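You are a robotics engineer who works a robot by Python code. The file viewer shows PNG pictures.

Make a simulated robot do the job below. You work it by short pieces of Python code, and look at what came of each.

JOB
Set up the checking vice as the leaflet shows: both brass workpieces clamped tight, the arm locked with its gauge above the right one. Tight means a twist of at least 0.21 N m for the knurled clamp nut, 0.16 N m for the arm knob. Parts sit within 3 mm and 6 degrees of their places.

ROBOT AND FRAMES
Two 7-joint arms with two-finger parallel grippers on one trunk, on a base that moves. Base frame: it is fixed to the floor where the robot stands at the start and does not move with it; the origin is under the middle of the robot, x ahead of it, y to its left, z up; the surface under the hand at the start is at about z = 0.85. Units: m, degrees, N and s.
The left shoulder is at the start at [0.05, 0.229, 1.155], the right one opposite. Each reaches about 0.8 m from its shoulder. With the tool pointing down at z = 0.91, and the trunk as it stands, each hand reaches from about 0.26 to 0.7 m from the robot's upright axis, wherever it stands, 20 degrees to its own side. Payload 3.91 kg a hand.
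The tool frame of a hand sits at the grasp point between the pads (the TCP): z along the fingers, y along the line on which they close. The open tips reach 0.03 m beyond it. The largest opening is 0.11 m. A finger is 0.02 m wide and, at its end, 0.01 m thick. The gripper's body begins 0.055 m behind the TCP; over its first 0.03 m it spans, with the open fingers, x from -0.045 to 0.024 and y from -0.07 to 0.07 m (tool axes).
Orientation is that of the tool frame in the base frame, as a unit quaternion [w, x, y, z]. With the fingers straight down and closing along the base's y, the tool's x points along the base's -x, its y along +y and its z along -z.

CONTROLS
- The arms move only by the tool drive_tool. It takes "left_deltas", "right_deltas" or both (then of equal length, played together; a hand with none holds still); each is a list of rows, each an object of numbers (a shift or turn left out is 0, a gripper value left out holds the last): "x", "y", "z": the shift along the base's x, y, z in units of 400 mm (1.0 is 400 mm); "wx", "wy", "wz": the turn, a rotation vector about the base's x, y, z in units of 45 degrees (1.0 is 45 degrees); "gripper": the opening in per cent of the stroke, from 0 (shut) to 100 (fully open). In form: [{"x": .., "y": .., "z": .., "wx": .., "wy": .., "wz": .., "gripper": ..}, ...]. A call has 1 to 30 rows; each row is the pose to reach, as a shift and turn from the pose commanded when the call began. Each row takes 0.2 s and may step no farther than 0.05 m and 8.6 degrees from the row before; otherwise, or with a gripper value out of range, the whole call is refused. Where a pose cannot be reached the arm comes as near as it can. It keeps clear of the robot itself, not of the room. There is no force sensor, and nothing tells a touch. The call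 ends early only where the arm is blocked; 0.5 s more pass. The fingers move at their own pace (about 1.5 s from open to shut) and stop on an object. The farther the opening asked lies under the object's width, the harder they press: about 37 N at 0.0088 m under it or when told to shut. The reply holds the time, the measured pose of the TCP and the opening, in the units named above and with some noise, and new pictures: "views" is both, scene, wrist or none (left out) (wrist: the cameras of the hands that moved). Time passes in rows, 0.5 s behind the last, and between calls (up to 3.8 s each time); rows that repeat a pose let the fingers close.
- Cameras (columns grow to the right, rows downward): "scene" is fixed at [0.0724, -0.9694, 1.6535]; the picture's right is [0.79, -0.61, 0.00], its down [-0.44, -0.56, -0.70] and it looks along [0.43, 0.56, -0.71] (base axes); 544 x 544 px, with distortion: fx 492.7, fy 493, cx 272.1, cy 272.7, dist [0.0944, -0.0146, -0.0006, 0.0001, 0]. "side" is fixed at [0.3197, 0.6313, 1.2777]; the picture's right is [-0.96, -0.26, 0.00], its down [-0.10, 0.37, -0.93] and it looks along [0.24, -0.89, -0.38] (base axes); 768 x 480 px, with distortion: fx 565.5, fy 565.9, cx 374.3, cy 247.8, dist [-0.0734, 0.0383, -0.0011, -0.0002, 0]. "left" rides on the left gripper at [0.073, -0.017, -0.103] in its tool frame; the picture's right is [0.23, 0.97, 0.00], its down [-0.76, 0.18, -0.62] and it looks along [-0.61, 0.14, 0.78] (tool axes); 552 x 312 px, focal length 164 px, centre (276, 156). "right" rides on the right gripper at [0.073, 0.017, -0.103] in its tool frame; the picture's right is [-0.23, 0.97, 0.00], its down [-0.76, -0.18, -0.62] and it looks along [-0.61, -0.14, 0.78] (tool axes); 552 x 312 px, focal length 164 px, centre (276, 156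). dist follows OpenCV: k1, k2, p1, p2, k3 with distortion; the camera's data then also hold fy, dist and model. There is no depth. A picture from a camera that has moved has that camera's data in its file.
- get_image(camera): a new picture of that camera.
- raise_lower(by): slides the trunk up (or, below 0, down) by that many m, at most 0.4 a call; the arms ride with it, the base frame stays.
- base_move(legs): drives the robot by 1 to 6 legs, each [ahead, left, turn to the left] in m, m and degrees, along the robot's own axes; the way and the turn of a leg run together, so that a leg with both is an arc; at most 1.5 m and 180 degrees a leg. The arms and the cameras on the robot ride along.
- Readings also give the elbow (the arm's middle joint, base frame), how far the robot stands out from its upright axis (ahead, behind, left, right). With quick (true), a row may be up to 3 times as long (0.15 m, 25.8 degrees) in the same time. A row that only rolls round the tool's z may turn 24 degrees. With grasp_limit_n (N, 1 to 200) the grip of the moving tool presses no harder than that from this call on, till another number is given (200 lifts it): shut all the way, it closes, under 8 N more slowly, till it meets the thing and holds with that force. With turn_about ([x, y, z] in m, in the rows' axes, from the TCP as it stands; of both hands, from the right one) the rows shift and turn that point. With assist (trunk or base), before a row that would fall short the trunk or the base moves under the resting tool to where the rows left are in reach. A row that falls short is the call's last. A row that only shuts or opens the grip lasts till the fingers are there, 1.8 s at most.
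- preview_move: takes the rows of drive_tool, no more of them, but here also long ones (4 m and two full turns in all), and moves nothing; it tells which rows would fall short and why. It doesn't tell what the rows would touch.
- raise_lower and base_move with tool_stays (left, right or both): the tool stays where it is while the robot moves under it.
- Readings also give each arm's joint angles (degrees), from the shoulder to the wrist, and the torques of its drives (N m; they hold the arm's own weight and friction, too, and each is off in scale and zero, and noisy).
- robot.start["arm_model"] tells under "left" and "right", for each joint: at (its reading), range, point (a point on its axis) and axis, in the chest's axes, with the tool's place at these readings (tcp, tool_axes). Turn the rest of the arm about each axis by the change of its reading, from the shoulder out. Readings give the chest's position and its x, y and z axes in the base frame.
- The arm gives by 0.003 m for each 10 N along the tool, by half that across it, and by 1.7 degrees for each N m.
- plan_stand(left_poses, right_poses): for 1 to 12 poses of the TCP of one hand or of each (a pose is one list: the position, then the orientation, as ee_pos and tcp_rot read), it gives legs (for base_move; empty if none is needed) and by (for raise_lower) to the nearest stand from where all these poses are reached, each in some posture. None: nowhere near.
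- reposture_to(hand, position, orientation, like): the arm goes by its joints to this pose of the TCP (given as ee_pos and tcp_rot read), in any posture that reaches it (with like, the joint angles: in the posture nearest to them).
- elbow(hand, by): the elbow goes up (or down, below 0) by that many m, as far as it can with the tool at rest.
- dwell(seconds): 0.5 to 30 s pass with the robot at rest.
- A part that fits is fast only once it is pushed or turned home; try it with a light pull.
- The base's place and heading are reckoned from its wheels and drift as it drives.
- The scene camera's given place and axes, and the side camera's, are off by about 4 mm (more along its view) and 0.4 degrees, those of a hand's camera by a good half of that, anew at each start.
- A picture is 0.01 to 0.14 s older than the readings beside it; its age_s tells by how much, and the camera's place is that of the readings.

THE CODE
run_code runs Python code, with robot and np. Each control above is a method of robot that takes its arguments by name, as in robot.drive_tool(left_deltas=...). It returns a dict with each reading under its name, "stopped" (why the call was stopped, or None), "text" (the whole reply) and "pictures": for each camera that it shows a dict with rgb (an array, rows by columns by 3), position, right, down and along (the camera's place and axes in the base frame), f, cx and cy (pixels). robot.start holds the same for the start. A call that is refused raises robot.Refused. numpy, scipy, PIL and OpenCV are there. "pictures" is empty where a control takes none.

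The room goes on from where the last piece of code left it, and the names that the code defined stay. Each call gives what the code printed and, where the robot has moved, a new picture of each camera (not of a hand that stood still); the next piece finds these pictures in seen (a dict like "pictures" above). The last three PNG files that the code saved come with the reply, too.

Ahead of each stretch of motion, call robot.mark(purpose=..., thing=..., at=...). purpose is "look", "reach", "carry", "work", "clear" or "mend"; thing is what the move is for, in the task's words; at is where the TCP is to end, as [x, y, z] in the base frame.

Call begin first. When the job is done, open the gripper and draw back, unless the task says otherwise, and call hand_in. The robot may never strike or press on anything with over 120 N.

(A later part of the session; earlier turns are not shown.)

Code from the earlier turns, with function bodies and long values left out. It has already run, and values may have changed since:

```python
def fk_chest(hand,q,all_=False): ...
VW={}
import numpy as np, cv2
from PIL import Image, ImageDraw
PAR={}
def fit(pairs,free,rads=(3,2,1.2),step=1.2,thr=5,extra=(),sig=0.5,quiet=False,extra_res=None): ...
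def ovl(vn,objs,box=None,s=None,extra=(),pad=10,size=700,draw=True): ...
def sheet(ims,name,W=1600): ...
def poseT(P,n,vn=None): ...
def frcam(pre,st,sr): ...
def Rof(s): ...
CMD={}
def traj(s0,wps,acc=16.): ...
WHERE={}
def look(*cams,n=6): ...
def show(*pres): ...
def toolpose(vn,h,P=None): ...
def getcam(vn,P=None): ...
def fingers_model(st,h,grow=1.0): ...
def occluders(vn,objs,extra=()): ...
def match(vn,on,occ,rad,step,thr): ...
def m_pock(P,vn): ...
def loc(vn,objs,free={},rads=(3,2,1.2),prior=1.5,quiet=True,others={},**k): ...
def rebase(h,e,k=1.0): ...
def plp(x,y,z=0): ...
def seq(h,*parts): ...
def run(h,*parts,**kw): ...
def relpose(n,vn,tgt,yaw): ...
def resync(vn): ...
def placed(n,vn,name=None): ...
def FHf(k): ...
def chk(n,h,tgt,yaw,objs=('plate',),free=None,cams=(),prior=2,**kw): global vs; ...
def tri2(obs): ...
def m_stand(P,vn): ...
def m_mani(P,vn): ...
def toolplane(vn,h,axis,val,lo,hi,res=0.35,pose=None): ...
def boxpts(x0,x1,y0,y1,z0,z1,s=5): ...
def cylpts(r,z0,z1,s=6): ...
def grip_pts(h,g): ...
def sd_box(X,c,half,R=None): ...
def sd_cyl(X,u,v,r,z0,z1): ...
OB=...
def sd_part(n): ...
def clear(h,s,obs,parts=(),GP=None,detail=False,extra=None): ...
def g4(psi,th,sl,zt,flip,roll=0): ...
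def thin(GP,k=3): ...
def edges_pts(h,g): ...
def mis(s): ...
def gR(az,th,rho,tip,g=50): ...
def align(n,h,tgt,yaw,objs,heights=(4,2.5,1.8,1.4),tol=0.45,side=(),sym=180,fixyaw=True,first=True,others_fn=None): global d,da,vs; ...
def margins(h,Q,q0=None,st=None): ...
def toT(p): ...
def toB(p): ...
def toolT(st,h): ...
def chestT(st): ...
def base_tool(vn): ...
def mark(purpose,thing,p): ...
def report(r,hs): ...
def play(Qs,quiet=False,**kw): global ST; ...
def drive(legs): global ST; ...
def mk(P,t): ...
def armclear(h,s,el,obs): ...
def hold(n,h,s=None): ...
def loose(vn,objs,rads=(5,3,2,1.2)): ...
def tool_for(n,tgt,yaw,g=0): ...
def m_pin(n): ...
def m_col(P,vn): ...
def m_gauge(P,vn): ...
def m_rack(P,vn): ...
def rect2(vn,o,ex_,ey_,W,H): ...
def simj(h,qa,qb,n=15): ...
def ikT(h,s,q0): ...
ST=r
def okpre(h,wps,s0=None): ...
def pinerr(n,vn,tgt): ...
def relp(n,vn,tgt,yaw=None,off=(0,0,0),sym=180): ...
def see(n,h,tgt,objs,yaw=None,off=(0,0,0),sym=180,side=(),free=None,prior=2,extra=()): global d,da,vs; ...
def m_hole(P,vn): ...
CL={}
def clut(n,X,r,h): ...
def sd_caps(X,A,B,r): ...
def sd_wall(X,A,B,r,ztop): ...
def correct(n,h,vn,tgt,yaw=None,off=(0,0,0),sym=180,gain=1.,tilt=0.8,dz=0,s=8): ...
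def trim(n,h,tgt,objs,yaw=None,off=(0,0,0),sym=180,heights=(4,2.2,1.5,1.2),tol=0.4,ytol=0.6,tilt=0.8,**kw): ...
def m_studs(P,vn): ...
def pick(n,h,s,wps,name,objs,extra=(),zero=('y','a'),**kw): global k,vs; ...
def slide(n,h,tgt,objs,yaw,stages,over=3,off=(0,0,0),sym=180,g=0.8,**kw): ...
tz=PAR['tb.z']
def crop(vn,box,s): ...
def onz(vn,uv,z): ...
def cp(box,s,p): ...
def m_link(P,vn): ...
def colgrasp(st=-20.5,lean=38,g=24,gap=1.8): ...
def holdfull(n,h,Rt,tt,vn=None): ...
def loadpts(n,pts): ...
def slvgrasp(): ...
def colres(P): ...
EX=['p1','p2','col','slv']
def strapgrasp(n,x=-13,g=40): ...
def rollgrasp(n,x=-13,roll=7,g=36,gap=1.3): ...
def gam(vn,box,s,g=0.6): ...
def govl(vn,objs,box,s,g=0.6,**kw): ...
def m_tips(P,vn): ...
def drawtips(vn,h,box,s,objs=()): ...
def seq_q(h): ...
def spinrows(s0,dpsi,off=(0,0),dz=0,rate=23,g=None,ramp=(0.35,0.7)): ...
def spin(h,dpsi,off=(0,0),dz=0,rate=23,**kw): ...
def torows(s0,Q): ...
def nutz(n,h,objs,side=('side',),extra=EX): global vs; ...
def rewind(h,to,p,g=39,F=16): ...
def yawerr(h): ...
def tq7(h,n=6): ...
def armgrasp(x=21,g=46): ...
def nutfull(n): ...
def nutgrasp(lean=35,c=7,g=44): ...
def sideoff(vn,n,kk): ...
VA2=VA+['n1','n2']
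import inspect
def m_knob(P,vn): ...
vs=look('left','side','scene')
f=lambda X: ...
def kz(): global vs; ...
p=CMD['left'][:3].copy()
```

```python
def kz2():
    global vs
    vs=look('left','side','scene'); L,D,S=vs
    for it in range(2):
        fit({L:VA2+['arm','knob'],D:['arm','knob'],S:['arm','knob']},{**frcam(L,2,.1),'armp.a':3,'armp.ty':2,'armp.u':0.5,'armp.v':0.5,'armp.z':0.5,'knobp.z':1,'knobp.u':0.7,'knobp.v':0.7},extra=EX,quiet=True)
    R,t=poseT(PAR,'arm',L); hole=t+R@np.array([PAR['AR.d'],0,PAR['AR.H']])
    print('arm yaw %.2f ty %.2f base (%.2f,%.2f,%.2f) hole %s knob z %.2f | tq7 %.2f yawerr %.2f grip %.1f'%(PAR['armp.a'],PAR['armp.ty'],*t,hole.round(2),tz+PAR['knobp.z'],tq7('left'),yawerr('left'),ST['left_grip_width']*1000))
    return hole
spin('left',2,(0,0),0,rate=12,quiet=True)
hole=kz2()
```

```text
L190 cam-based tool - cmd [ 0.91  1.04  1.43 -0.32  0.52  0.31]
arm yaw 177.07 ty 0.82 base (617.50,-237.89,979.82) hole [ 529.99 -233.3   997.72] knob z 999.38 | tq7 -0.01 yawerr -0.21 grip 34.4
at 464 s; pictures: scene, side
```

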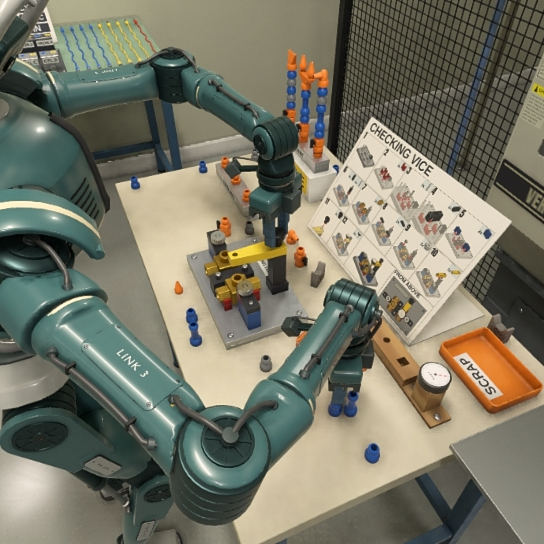

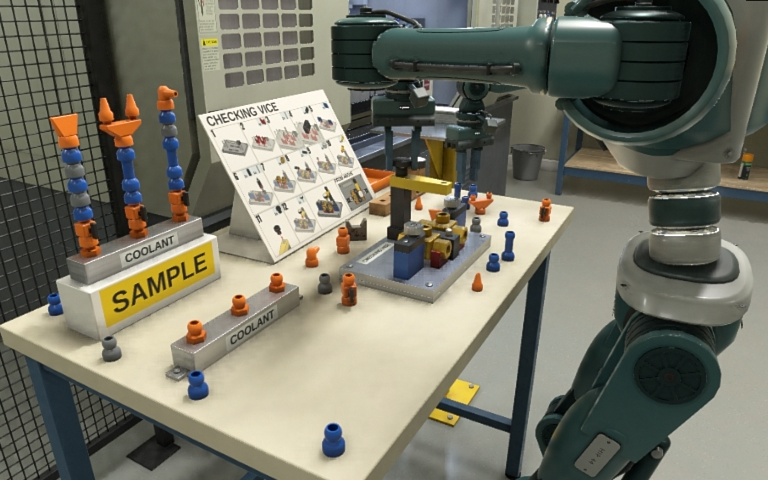

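```python
spin('left',1.5,(0,0),0,rate=12,quiet=True)
hole=kz2()
```

```text
L191 cam-based tool - cmd [ 0.05  0.84  1.84 -0.25  0.5   0.32]
arm yaw 178.03 ty 0.88 base (617.33,-238.08,979.89) hole [ 529.73 -234.96  997.7 ] knob z 999.34 | tq7 -0.02 yawerr -0.06 grip 34.4
at 464 s; pictures: scene, side
```

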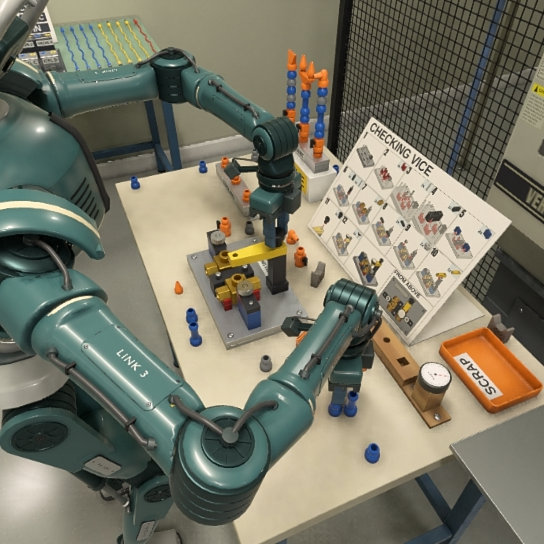

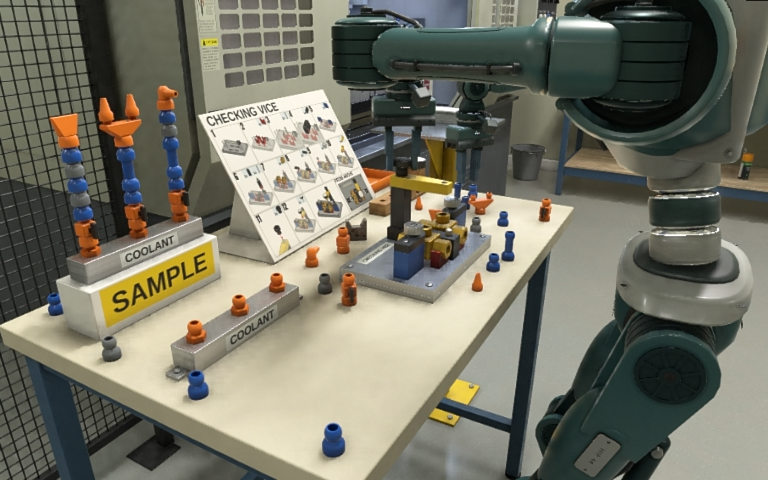

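```python
spin('left',1.8,(0,0),0,rate=12,quiet=True)
hole=kz2()
print(plp(0,0,0), WHERE['w2'], PAR['w2p.u'],PAR['w2p.v'])
```

```text
L192 cam-based tool - cmd [ 0.33  0.79  1.35 -0.55  0.48  0.25]
arm yaw 179.36 ty 0.73 base (617.51,-238.12,979.81) hole [ 529.91 -237.04  997.85] knob z 999.47 | tq7 0.33 yawerr -0.46 grip 34.4
[ 531.3516 -198.4223  872.7211] w2p 530.5422058274071 -237.58034410527503
at 465 s; pictures: scene, side
```

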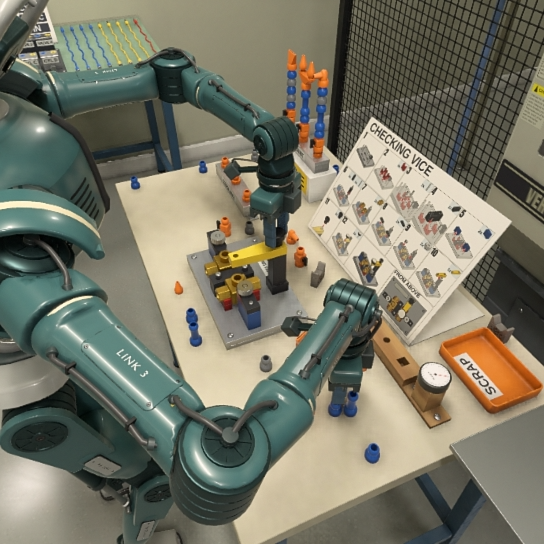

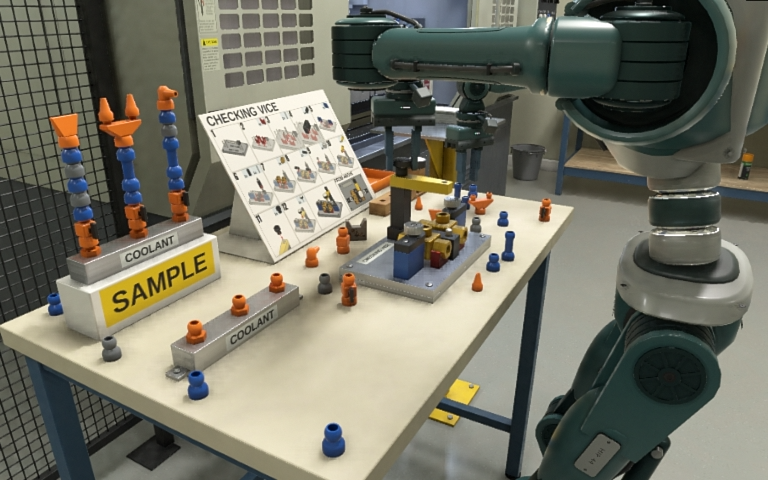

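```python
def armpts(h,q):
    cR=np.array(ST['chest axes']).T; cpos=np.array(ST['chest position']); p,Rt,pts,axs=fk_chest(h,q,True)
    P_=[toT(cR@x+cpos) for x in list(pts)+[p]]; return np.array(P_)
def block(h,q,cam,tg):
    P_=armpts(h,q); seg=np.concatenate([np.linspace(P_[a],P_[b],15) for a,b in ((1,3),(3,5),(5,7))]); o=getcam(cam).o; out=[]
    for x in tg:
        dd=(x-o)/np.linalg.norm(x-o); w_=seg-o; t_=np.clip(w_@dd,0,np.linalg.norm(x-o)); out.append(np.linalg.norm(w_-t_[:,None]*dd,axis=1).min())
    return np.round(out)
print(getcam(vs[1]).o,getcam(vs[2]).o)
tg=[np.array([530,-237,1000.]),np.array([530,-237,1060.]),np.array([754,-588,960.]),np.array([700,-355,870.])]
s0=CMD['left'].copy(); s0[6]=48
for pk in ([520,-20,1150],[480,60,1150],[450,100,1180],[430,20,1130],[560,20,1150],[560,60,1180]):
    wps=[dict(z=1095,r=20,s=30),dict(p=np.array(pk,float),a=0,ty=0,g=60)]
    Q=traj(s0,wps); mm=margins('left',Q); print(pk,'margin %.0f'%min(m[2] for m in mm),'side',block('left',mm[-1][0],vs[1],tg),'scene',block('left',mm[-1][0],vs[2],tg),mm[-1][3].round())
```

```text
[ 150.8592  685.2527 1277.9929] [ 314.2907 -920.8981 1648.4529]
[520, -20, 1150] margin 21 side [116.  86.  59. 140.] scene [264. 235. 641. 463.] [ 403.  257. 1333.]
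[480, 60, 1150] margin 12 side [ 94.  71.  43. 111.] scene [336. 314. 728. 543.] [ 323.  313. 1299.]
[450, 100, 1180] margin 10 side [ 98.  70.  53. 123.] scene [390. 367. 781. 600.] [ 276.  329. 1283.]
[430, 20, 1130] margin 1 side [ 51.  11.  36. 115.] scene [305. 285. 707. 522.] [ 338.  306. 1303.]
[560, 20, 1150] margin 23 side [151. 131.  97. 144.] scene [299. 274. 666. 485.] [ 392.  269. 1323.]
[560, 60, 1180] margin 18 side [161. 134. 122. 167.] scene [349. 322. 711. 533.] [ 365.  285. 1328.]
at 465 s; pictures: none, as the robot has not moved
```

```python
wps=[dict(z=1095,r=20,s=30),dict(p=np.array([560,20,1150.]),a=0,ty=0,g=60)]
mark('clear','black arm knob',[560,20,1150])
run('left',dict(g=50,n=2),wps,grasp_limit_n=200)
vs=look('side','scene','right'); D,S,Rv=vs
sv=dict(PAR)
for it in range(2): fit({D:['arm','knob'],S:['arm','knob']},{'armp.a':3,'armp.ty':2,'armp.u':0.3,'armp.v':0.3,'armp.z':0.5,'knobp.z':1,'knobp.u':0.7,'knobp.v':0.5},extra=EX+VA2,quiet=it==0)
R,t=poseT(PAR,'arm',D); hole=t+R@np.array([PAR['AR.d'],0,PAR['AR.H']]); print(hole)
sheet([govl(D,['knob','arm','slv'],(378,138,468,258),6),govl(S,['knob','arm','slv'],(215,210,305,310),8)],'b.png')
sheet([ovl(Rv,['link'],box=(176,40,376,200),s=6)],'a.png')
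show('linkg'); show('link')
```

```text
left cmd [ 560.   20. 1150.    0.    0.    0.   60.] err [-1.9  1.   0.4  0.   0.5  0. ] grip 60.1 q [101.8, 54.7, -84.7, 115.2, 103.0, -100.7, 61.7] tq [10.62, -1.01, 5.21, -2.29, 0.36, 0.01, -0.05] elbow [ 401.  272. 1282.]
t 468.4 chest [ 165. -202. 1241.] stopped None {"left joints allow a turn about the tool's z of": [230.0, -110.0]}
R193 cam-based tool - cmd [ 0.38  1.09  1.34 -0.13  0.25  0.3 ]
D193/arm n361 e0.22 D193/knob n204 e0.53 S193/arm n344 e0.20 S193/knob n178 e0.18
armp: a=180.03(0.21) ty=0.67(0.15) u=617.73(0.17) v=-237.89(0.20) z=129.73(0.16) 
knobp: z=149.55(0.18) u=618.30(0.19) v=-237.80(0.24) 
[ 530.1566 -237.8233  997.831 ]
linkg: u=598.24 v=-540.46
link: u=701.70 v=-355.00
at 468 s; pictures: scene, left, side, b.png, a.png
```

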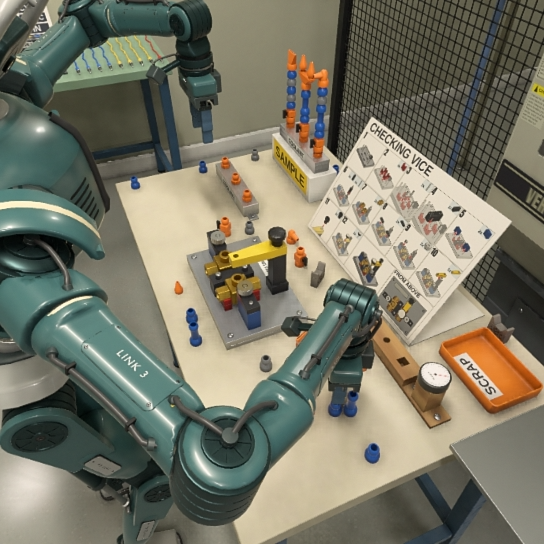

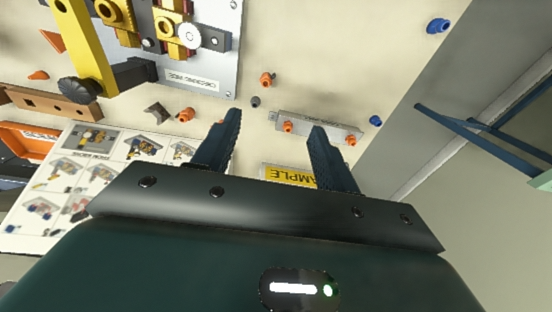

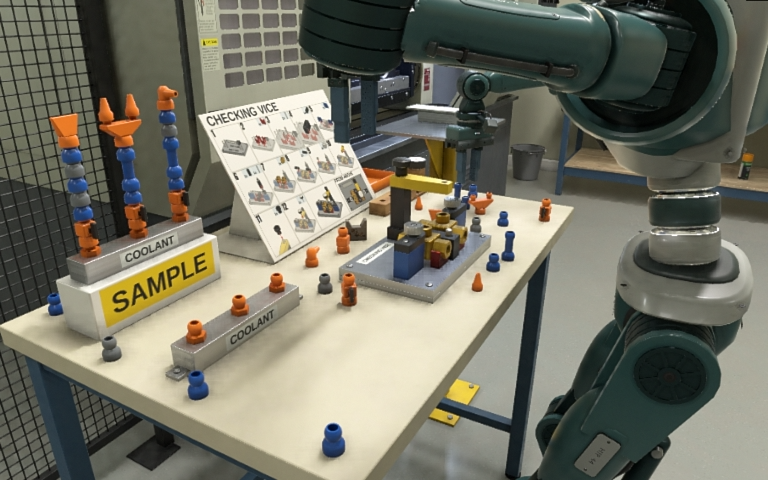

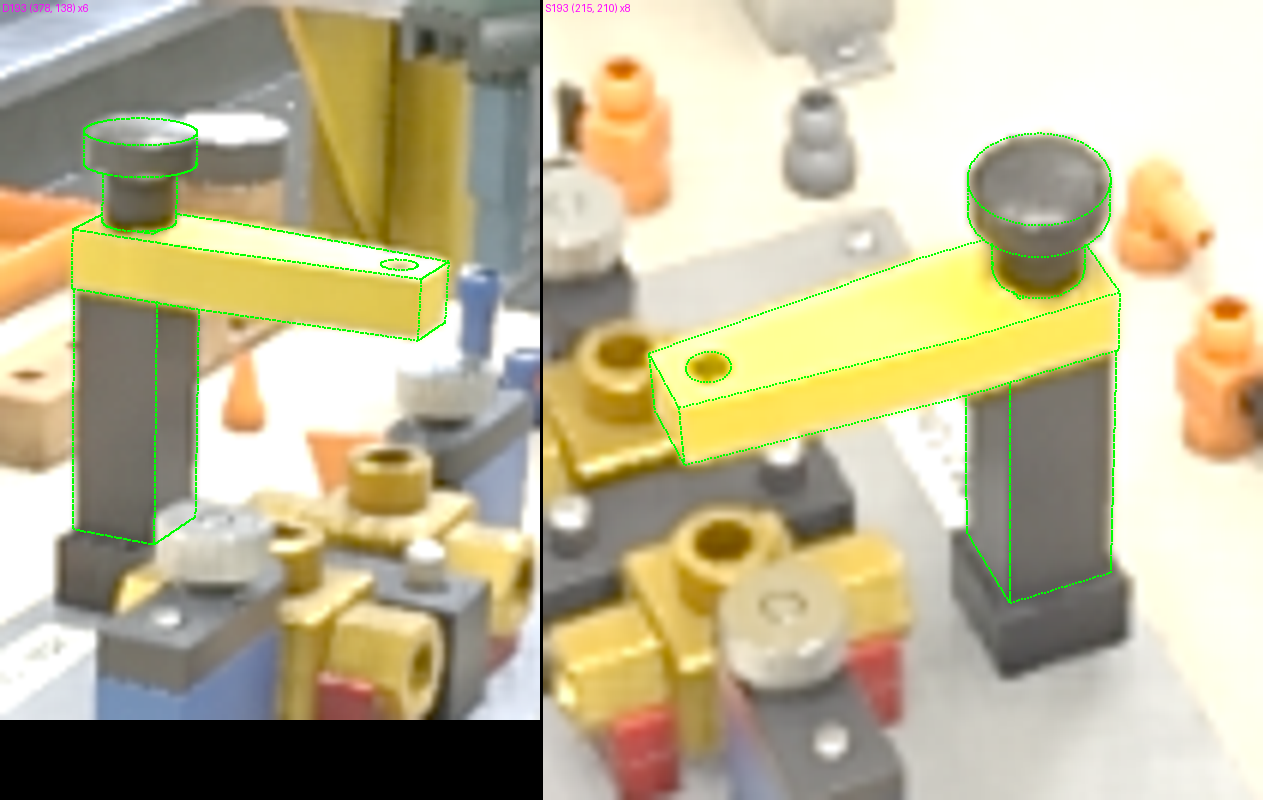

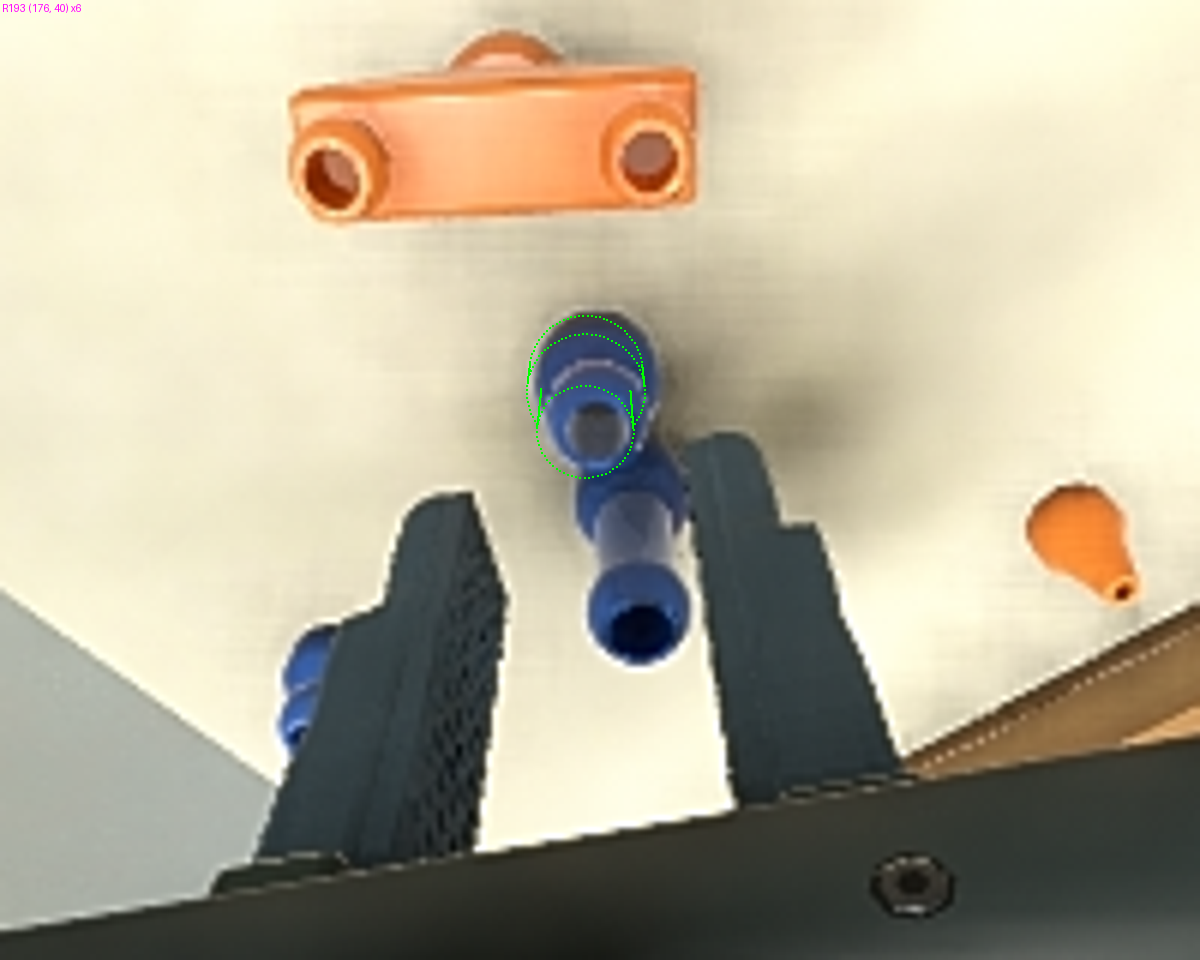

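```python
show('LK'); hL=PAR['LK.h']
a_=onz(Rv,(274.8,111.5),tz+hL); b_=onz(Rv,(282.3,144.2),tz+62); print('link top',a_,'long link top',b_)
fit({Rv:['link']},{'linkg.u':3,'linkg.v':3},rads=(3,2,1.2))
R,t=toolpose(Rv,'right'); print(t, R.T@(np.array([PAR['linkg.u'],PAR['linkg.v'],850])-t), R.T@(b_-t))
print('fork ends',onz(Rv,(176+333/6-.5,40+177/6-.5),tz+38),onz(Rv,(176+650/6-.5,40+158/6-.5),tz+38),'cone',onz(Rv,(176+1122/6-.5,40+590/6-.5),tz+30))
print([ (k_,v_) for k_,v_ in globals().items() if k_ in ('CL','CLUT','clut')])
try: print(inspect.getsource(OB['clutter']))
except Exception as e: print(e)
sheet([govl(Rv,['link'],(246,80,306,160),11)],'a.png')
```

```text
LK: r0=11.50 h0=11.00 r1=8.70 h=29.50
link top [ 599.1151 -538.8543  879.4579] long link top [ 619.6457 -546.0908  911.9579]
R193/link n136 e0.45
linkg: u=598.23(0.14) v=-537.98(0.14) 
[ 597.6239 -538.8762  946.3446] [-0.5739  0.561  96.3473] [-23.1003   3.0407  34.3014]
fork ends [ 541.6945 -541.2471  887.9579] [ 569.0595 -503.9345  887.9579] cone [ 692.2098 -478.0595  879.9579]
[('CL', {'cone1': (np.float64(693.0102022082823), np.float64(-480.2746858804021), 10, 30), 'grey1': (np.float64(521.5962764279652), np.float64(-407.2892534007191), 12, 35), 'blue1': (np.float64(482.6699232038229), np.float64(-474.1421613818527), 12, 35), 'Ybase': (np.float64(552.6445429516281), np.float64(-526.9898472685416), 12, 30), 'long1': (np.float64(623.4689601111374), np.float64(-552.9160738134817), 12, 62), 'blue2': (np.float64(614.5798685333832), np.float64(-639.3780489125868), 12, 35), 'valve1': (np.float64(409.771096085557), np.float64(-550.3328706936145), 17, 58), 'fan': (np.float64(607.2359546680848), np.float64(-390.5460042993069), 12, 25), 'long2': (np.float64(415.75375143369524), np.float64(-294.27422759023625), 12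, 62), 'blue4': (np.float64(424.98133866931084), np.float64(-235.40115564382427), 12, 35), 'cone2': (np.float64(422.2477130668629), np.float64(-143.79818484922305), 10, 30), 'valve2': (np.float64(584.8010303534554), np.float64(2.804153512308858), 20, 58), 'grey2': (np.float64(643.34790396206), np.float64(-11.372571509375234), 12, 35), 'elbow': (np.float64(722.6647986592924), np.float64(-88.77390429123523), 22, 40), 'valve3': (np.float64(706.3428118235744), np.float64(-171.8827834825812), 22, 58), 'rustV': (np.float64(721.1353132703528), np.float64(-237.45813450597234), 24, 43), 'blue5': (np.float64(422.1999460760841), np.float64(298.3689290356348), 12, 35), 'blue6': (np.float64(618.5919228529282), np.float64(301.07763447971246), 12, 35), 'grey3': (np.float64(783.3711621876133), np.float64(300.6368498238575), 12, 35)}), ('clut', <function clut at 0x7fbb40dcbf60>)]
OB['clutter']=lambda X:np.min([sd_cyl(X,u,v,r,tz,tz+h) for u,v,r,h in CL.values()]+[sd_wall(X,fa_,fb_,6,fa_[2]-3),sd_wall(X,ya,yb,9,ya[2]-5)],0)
at 468 s; pictures: a.png
```

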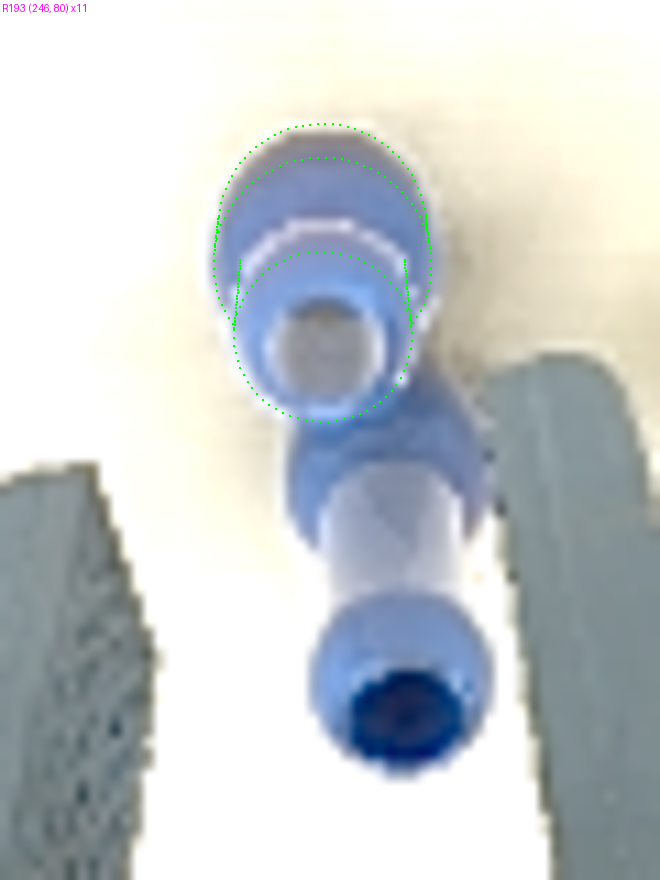

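```python
CL['long1']=(620.3,-547.5,10,62)
OB['vice']=lambda X:np.min([sd_cyl(X,618.3,-237.8,19,872,1034),sd_part('arm')(X)],0)
sg=CMD['right'].copy(); sg[:3]=[596.6,-538.9,895.7]
print(clear('right',sg,['clutter','table'],detail=3))
s=sg.copy(); s[6]=18.6; print(clear('right',s,['clutter','table'],detail=3))
wps=[dict(du=-2.5,dv=1.2,dz=16,s=10,r=8),dict(u=640,v=-462,z=915,r=40,s=25),dict(u=700.8,v=-355.6,z=912,a=-15,r=8,s=25),dict(z=sg[2],s=6)]
ld=np.array([[11.5*np.cos(a),11.5*np.sin(a),z_] for a in np.linspace(0,6.28,16) for z_ in (47,36)])
okpre('right',wps,s); Q=traj(s,wps)
for q in Q: print(np.round(q[:4]),clear('right',q,['clutter','leaflet','plate','rack','ga','vice'],['n2','s2'],extra=ld,detail=2))
```

```text
[(('fing', 'clutter'), 8.7), (('fing', 'table'), 15.7), (('body', 'clutter'), 37.7)]
[(('fing', 'clutter'), 5.6), (('fing', 'table'), 15.7), (('body', 'clutter'), 37.7)]
preview: every row is in reach | my margin 35 err 0.0 end q [ 72.  28. -89.  73.  77. -78.  62.]
[ 595. -538.  903.  -26.] [(('load', 'clutter'), 5.1), (('fing', 'clutter'), 6.7)]
[ 598. -531.  912.  -26.] [(('load', 'clutter'), 6.1), (('fing', 'clutter'), 6.6)]
[ 609. -512.  913.  -26.] [(('fing', 'clutter'), 4.2), (('load', 'clutter'), 15.6)]
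[ 622. -492.  914.  -26.] [(('fing', 'clutter'), 17.5), (('load', 'clutter'), 33.7)]
[ 634. -472.  914.  -26.] [(('fing', 'clutter'), 37.3), (('load', 'clutter'), 38.5)]
[ 645. -452.  914.  -25.] [(('load', 'clutter'), 33.8), (('fing', 'clutter'), 35.4)]
[ 657. -432.  914.  -23.] [(('fing', 'clutter'), 33.3), (('load', 'clutter'), 38.7)]
[ 669. -412.  914.  -21.] [(('fing', 'clutter'), 37.2), (('load', 'clutter'), 37.5)]
[ 680. -391.  913.  -19.] [(('fing', 'rack'), 39.3), (('load', 'clutter'), 40.4)]
[ 692. -371.  912.  -17.] [(('load', 'rack'), 33.4), (('fing', 'rack'), 34.9)]
[ 700. -356.  909.  -15.] [(('fing', 'rack'), 30.2), (('load', 'rack'), 34.7)]
[ 701. -356.  901.  -15.] [(('fing', 'rack'), 30.0), (('load', 'rack'), 34.9)]
[ 701. -356.  896.  -15.] [(('fing', 'rack'), 30.0), (('load', 'rack'), 34.9)]
at 468 s; pictures: scene, side
```

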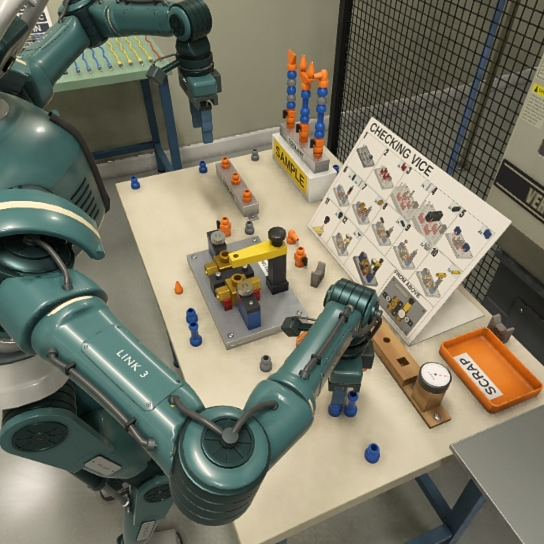

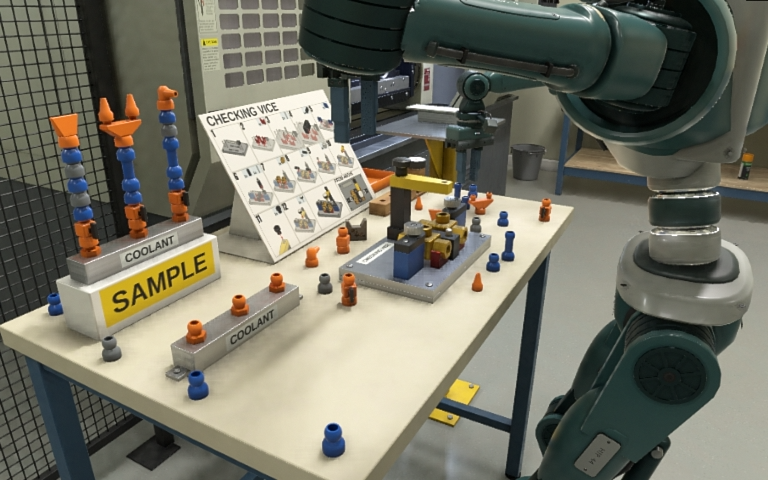

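```python
mark('mend','blue coolant link knocked out of place',sg)
run('right',[dict(p=sg[:3],s=16)],dict(g=0),grasp_limit_n=15)
vs=look('right'); sheet([ovl(vs[0],['link'],box=(206,70,346,190),s=7)],'a.png')
```

```text
right cmd [ 596.6 -538.9  895.7  -26.     0.     0.     0. ] err [-0.3  1.4 -0.5 -0.1  0.3  0.1] grip 17.9 q [61.8, 63.6, -82.4, 99.5, 74.9, -74.6, 63.6] tq [10.21, 3.89, 6.26, 1.24, 0.06, 0.0, -0.03] elbow [ 356. -700. 1172.]
t 470.7 chest [ 165. -202. 1241.] stopped None {"right joints allow a turn about the tool's z of": [110.0, -230.0]}
R194 cam-based tool - cmd [-0.37  1.64 -0.25 -0.12  0.32  0.31]
at 471 s; pictures: scene, right, side, a.png
```

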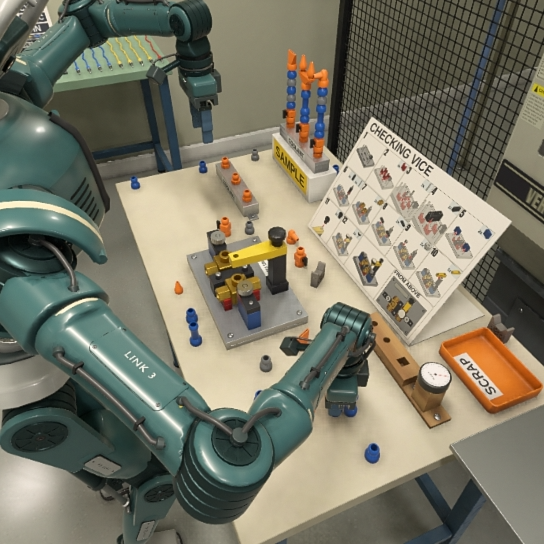

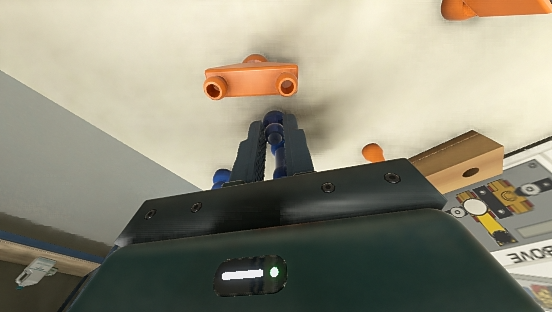

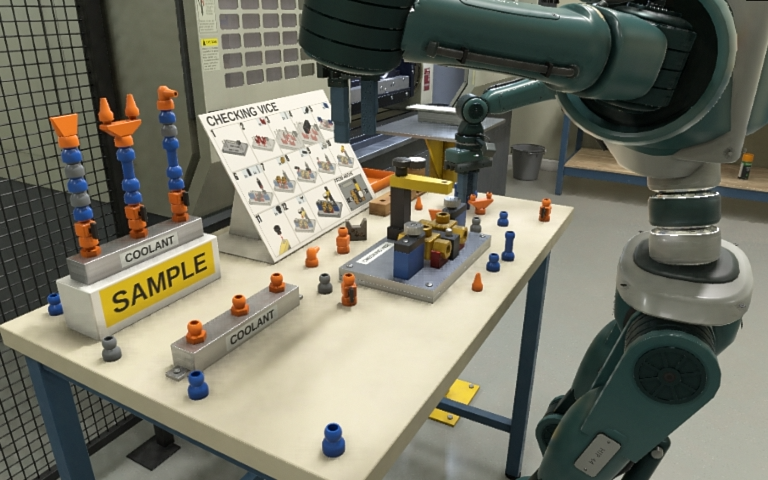

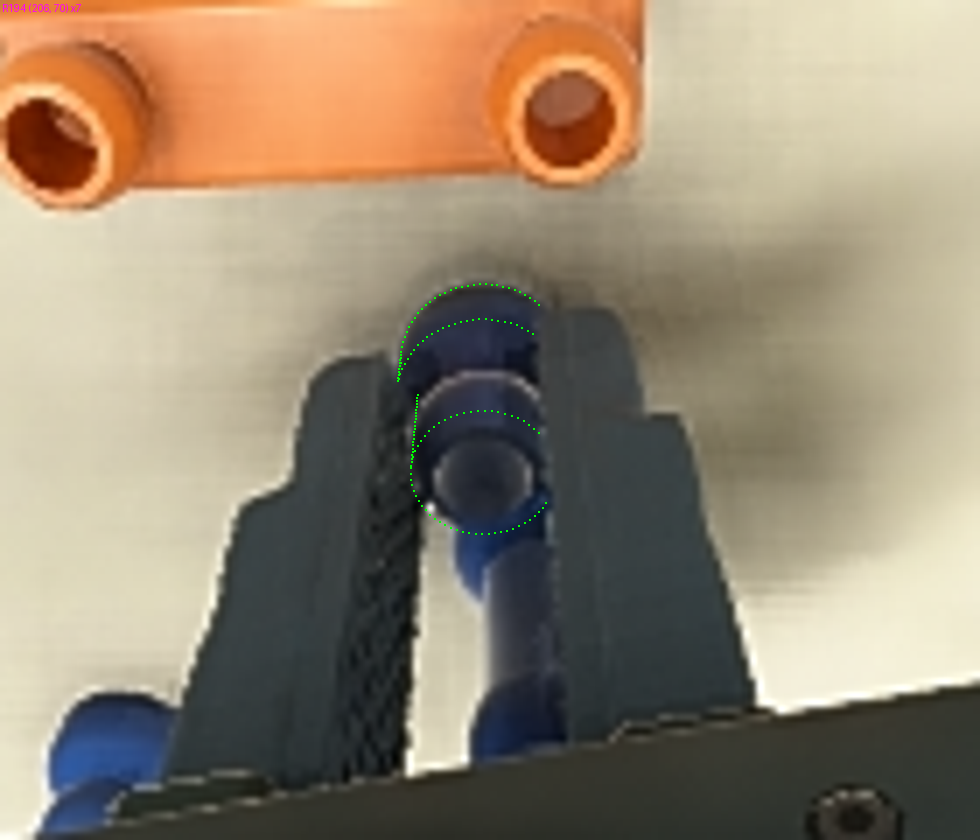

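```python
R,t=toolpose(vs[0],'right'); kl=holdfull('link','right',R,t); show(kl)
wps=[dict(du=-2.5,dv=1.2,dz=14,s=10,r=8),dict(u=612,v=-485,z=911,r=30,s=22),dict(u=699.8,v=-355.5,z=908,a=-15,r=6,s=25),dict(z=899.5,s=6)]
assert okpre('right',wps)
mark('mend','blue coolant link back to its place',[699.8,-355.5,896])
run('right',wps)
vs=look('right','scene'); e=loc(vs[0],['plate','rack','arm','slv'],{},extra=['link','knob'],prior=2)
relp('link',vs[0],np.array([701.7,-355,850]))
sheet([ovl(vs[0],['link','plate','rack'],box=(126,0,476,200),s=4)],'a.png')
```

```text
hlink_194: x=-2.37 y=-0.01 z=45.48 ty=-0.32 tx=0.31 a=26.12
preview: every row is in reach | my margin 35 err 0.0 end q [ 72.  28. -89.  74.  76. -79.  62.]
right cmd [ 699.8 -355.5  899.5  -15.     0.     0.     0. ] err [-0.6  0.2 -0.7  0.1  0.2  0.3] grip 17.9 q [67.5, 27.7, -82.2, 73.4, 72.0, -81.5, 60.8] tq [15.45, 0.47, 6.17, 1.33, 0.15, 0.03, -0.09] elbow [ 480. -557. 1137.]
t 473.4 chest [ 165. -202. 1243.] stopped None {"right joints allow a turn about the tool's z of": [110.0, -230.0]}
R195 cam-based tool - cmd [-0.6   0.68 -0.74  0.14  0.23  0.3 ]
R195 tool - cmd [-0.44 -0.4  -1.98  0.08  0.24  0.31]
   link minus target [-0.17 -1.23  2.03] yaw 0 up axis [-0.09  0.02]
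at 473 s; pictures: scene, right, side, a.png
```

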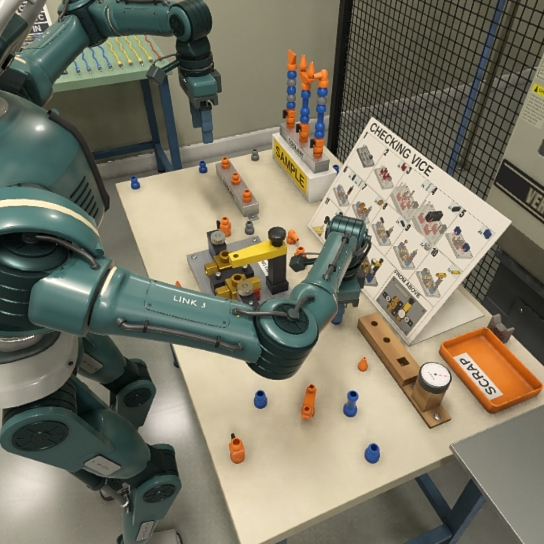

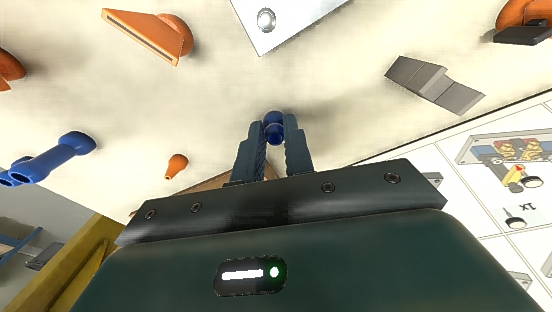

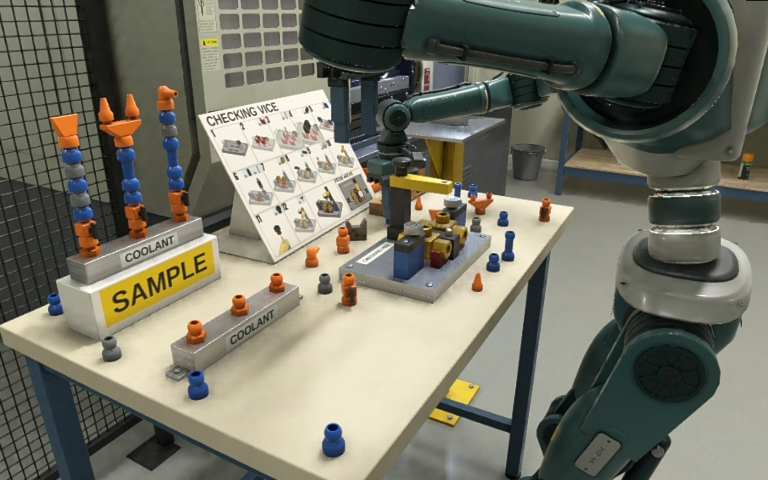

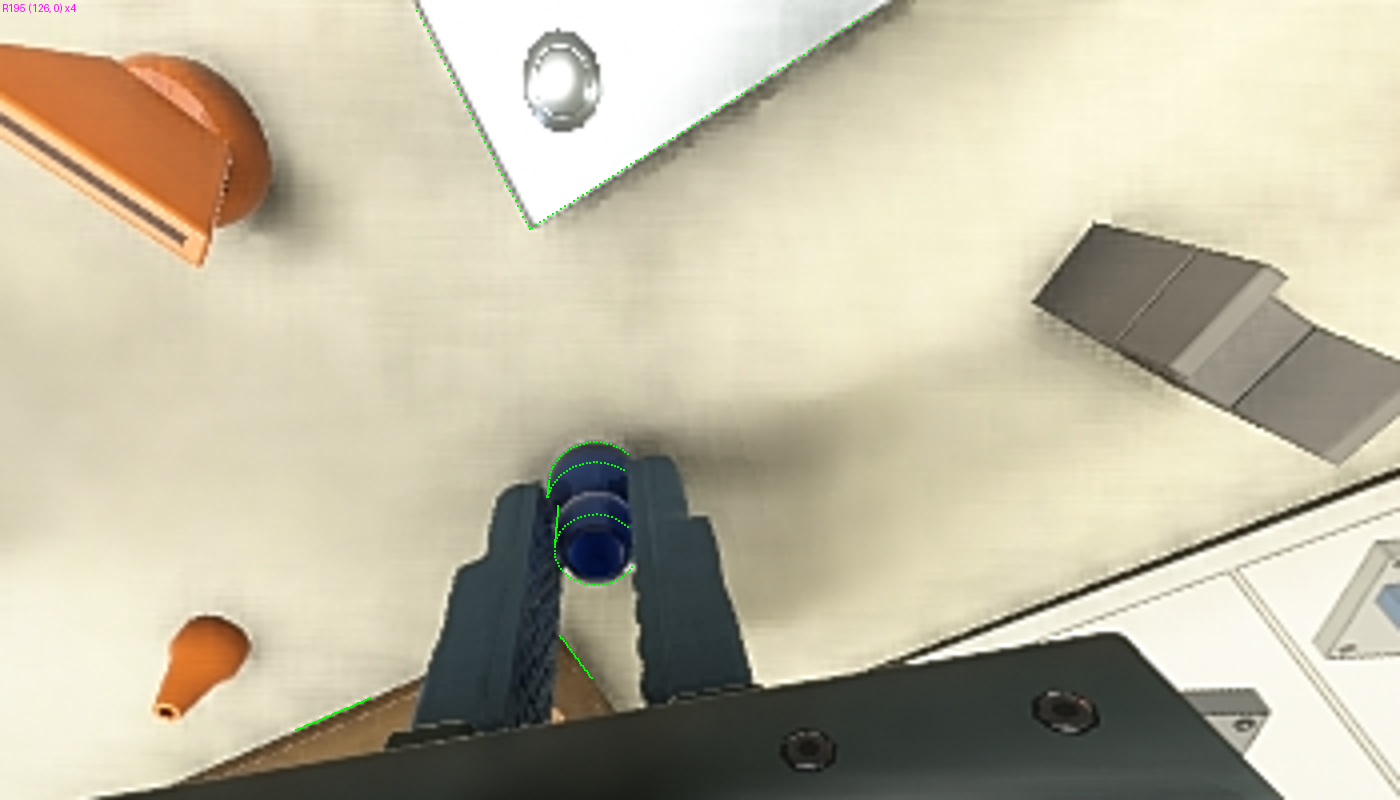

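```python
show('ga'); show('GA')
gp=np.array([PAR['ga.u'],PAR['ga.v'],tz+PAR['ga.z']+PAR['GA.H']])
cand=[]
for vn_,v_ in VW.items():
    try:
        if v_['cam'] not in('left','right'): continue
        c=getcam(vn_); uv=c.proj(gp[None])[0]; dist=np.linalg.norm(gp-c.o)
        w_=(gp-c.o)/dist
        uv2=c.proj((gp+[20,0,0])[None])[0]; uv3=c.proj((gp+[0,20,0])[None])[0]
        if 5<uv[0]<547 and 5<uv[1]<190: cand.append((abs(np.cross(uv2-uv,uv3-uv)),vn_,uv.round(),round(dist)))
    except Exception as e: pass
cand.sort(key=lambda x:-x[0]); print(cand[:12])
ims=[]
for a_,vn_,uv,dist in cand[:6]:
    x,y=int(uv[0]),int(uv[1]); b=(max(0,x-45),max(0,y-45),min(552,x+45),min(312,y+45)); im=crop(vn_,b,5); ImageDraw.Draw(im).text((2,2),vn_,fill=(255,0,255)); ims.append(im)
sheet(ims,'a.png')
sheet([crop(vs[1],(405,350,465,435),9),crop(vs[1],(345,245,435,345),8)],'b.png')
sheet([crop('R194',(430,160,552,260),9)],'c.png')
```

```text
ga: u=754.41 v=-588.74 z=69.86
GA: R=23.27 H=20.60 r=4.00 L=50.00
[(np.float64(1033.3669890399499), 'R125', array([433., 181.]), 116), (np.float64(1032.4954389303716), 'R126', array([434., 183.]), 116), (np.float64(689.0068814575382), 'R115', array([381., 145.]), 136), (np.float64(680.1680265072013), 'R124', array([380., 145.]), 137), (np.float64(647.9973345749805), 'R127', array([392., 143.]), 144), (np.float64(328.1945650113646), 'R72', array([200., 137.]), 180), (np.float64(327.1676368814108), 'R73', array([200., 138.]), 180), (np.float64(203.04370440509635), 'R74', array([220., 107.]), 243), (np.float64(144.45474790915563), 'L174', array([ 11., 155.]), 442), (np.float64(140.1719071327361), 'L173', array([ 18., 150.]), 446), (np.float64(139.6147192383118), 'R155', array([527., 180.]), 437), (np.float64(135.0230456680401), 'R154', array([524., 178.]),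 439)]
at 473 s; pictures: a.png, b.png, c.png
```

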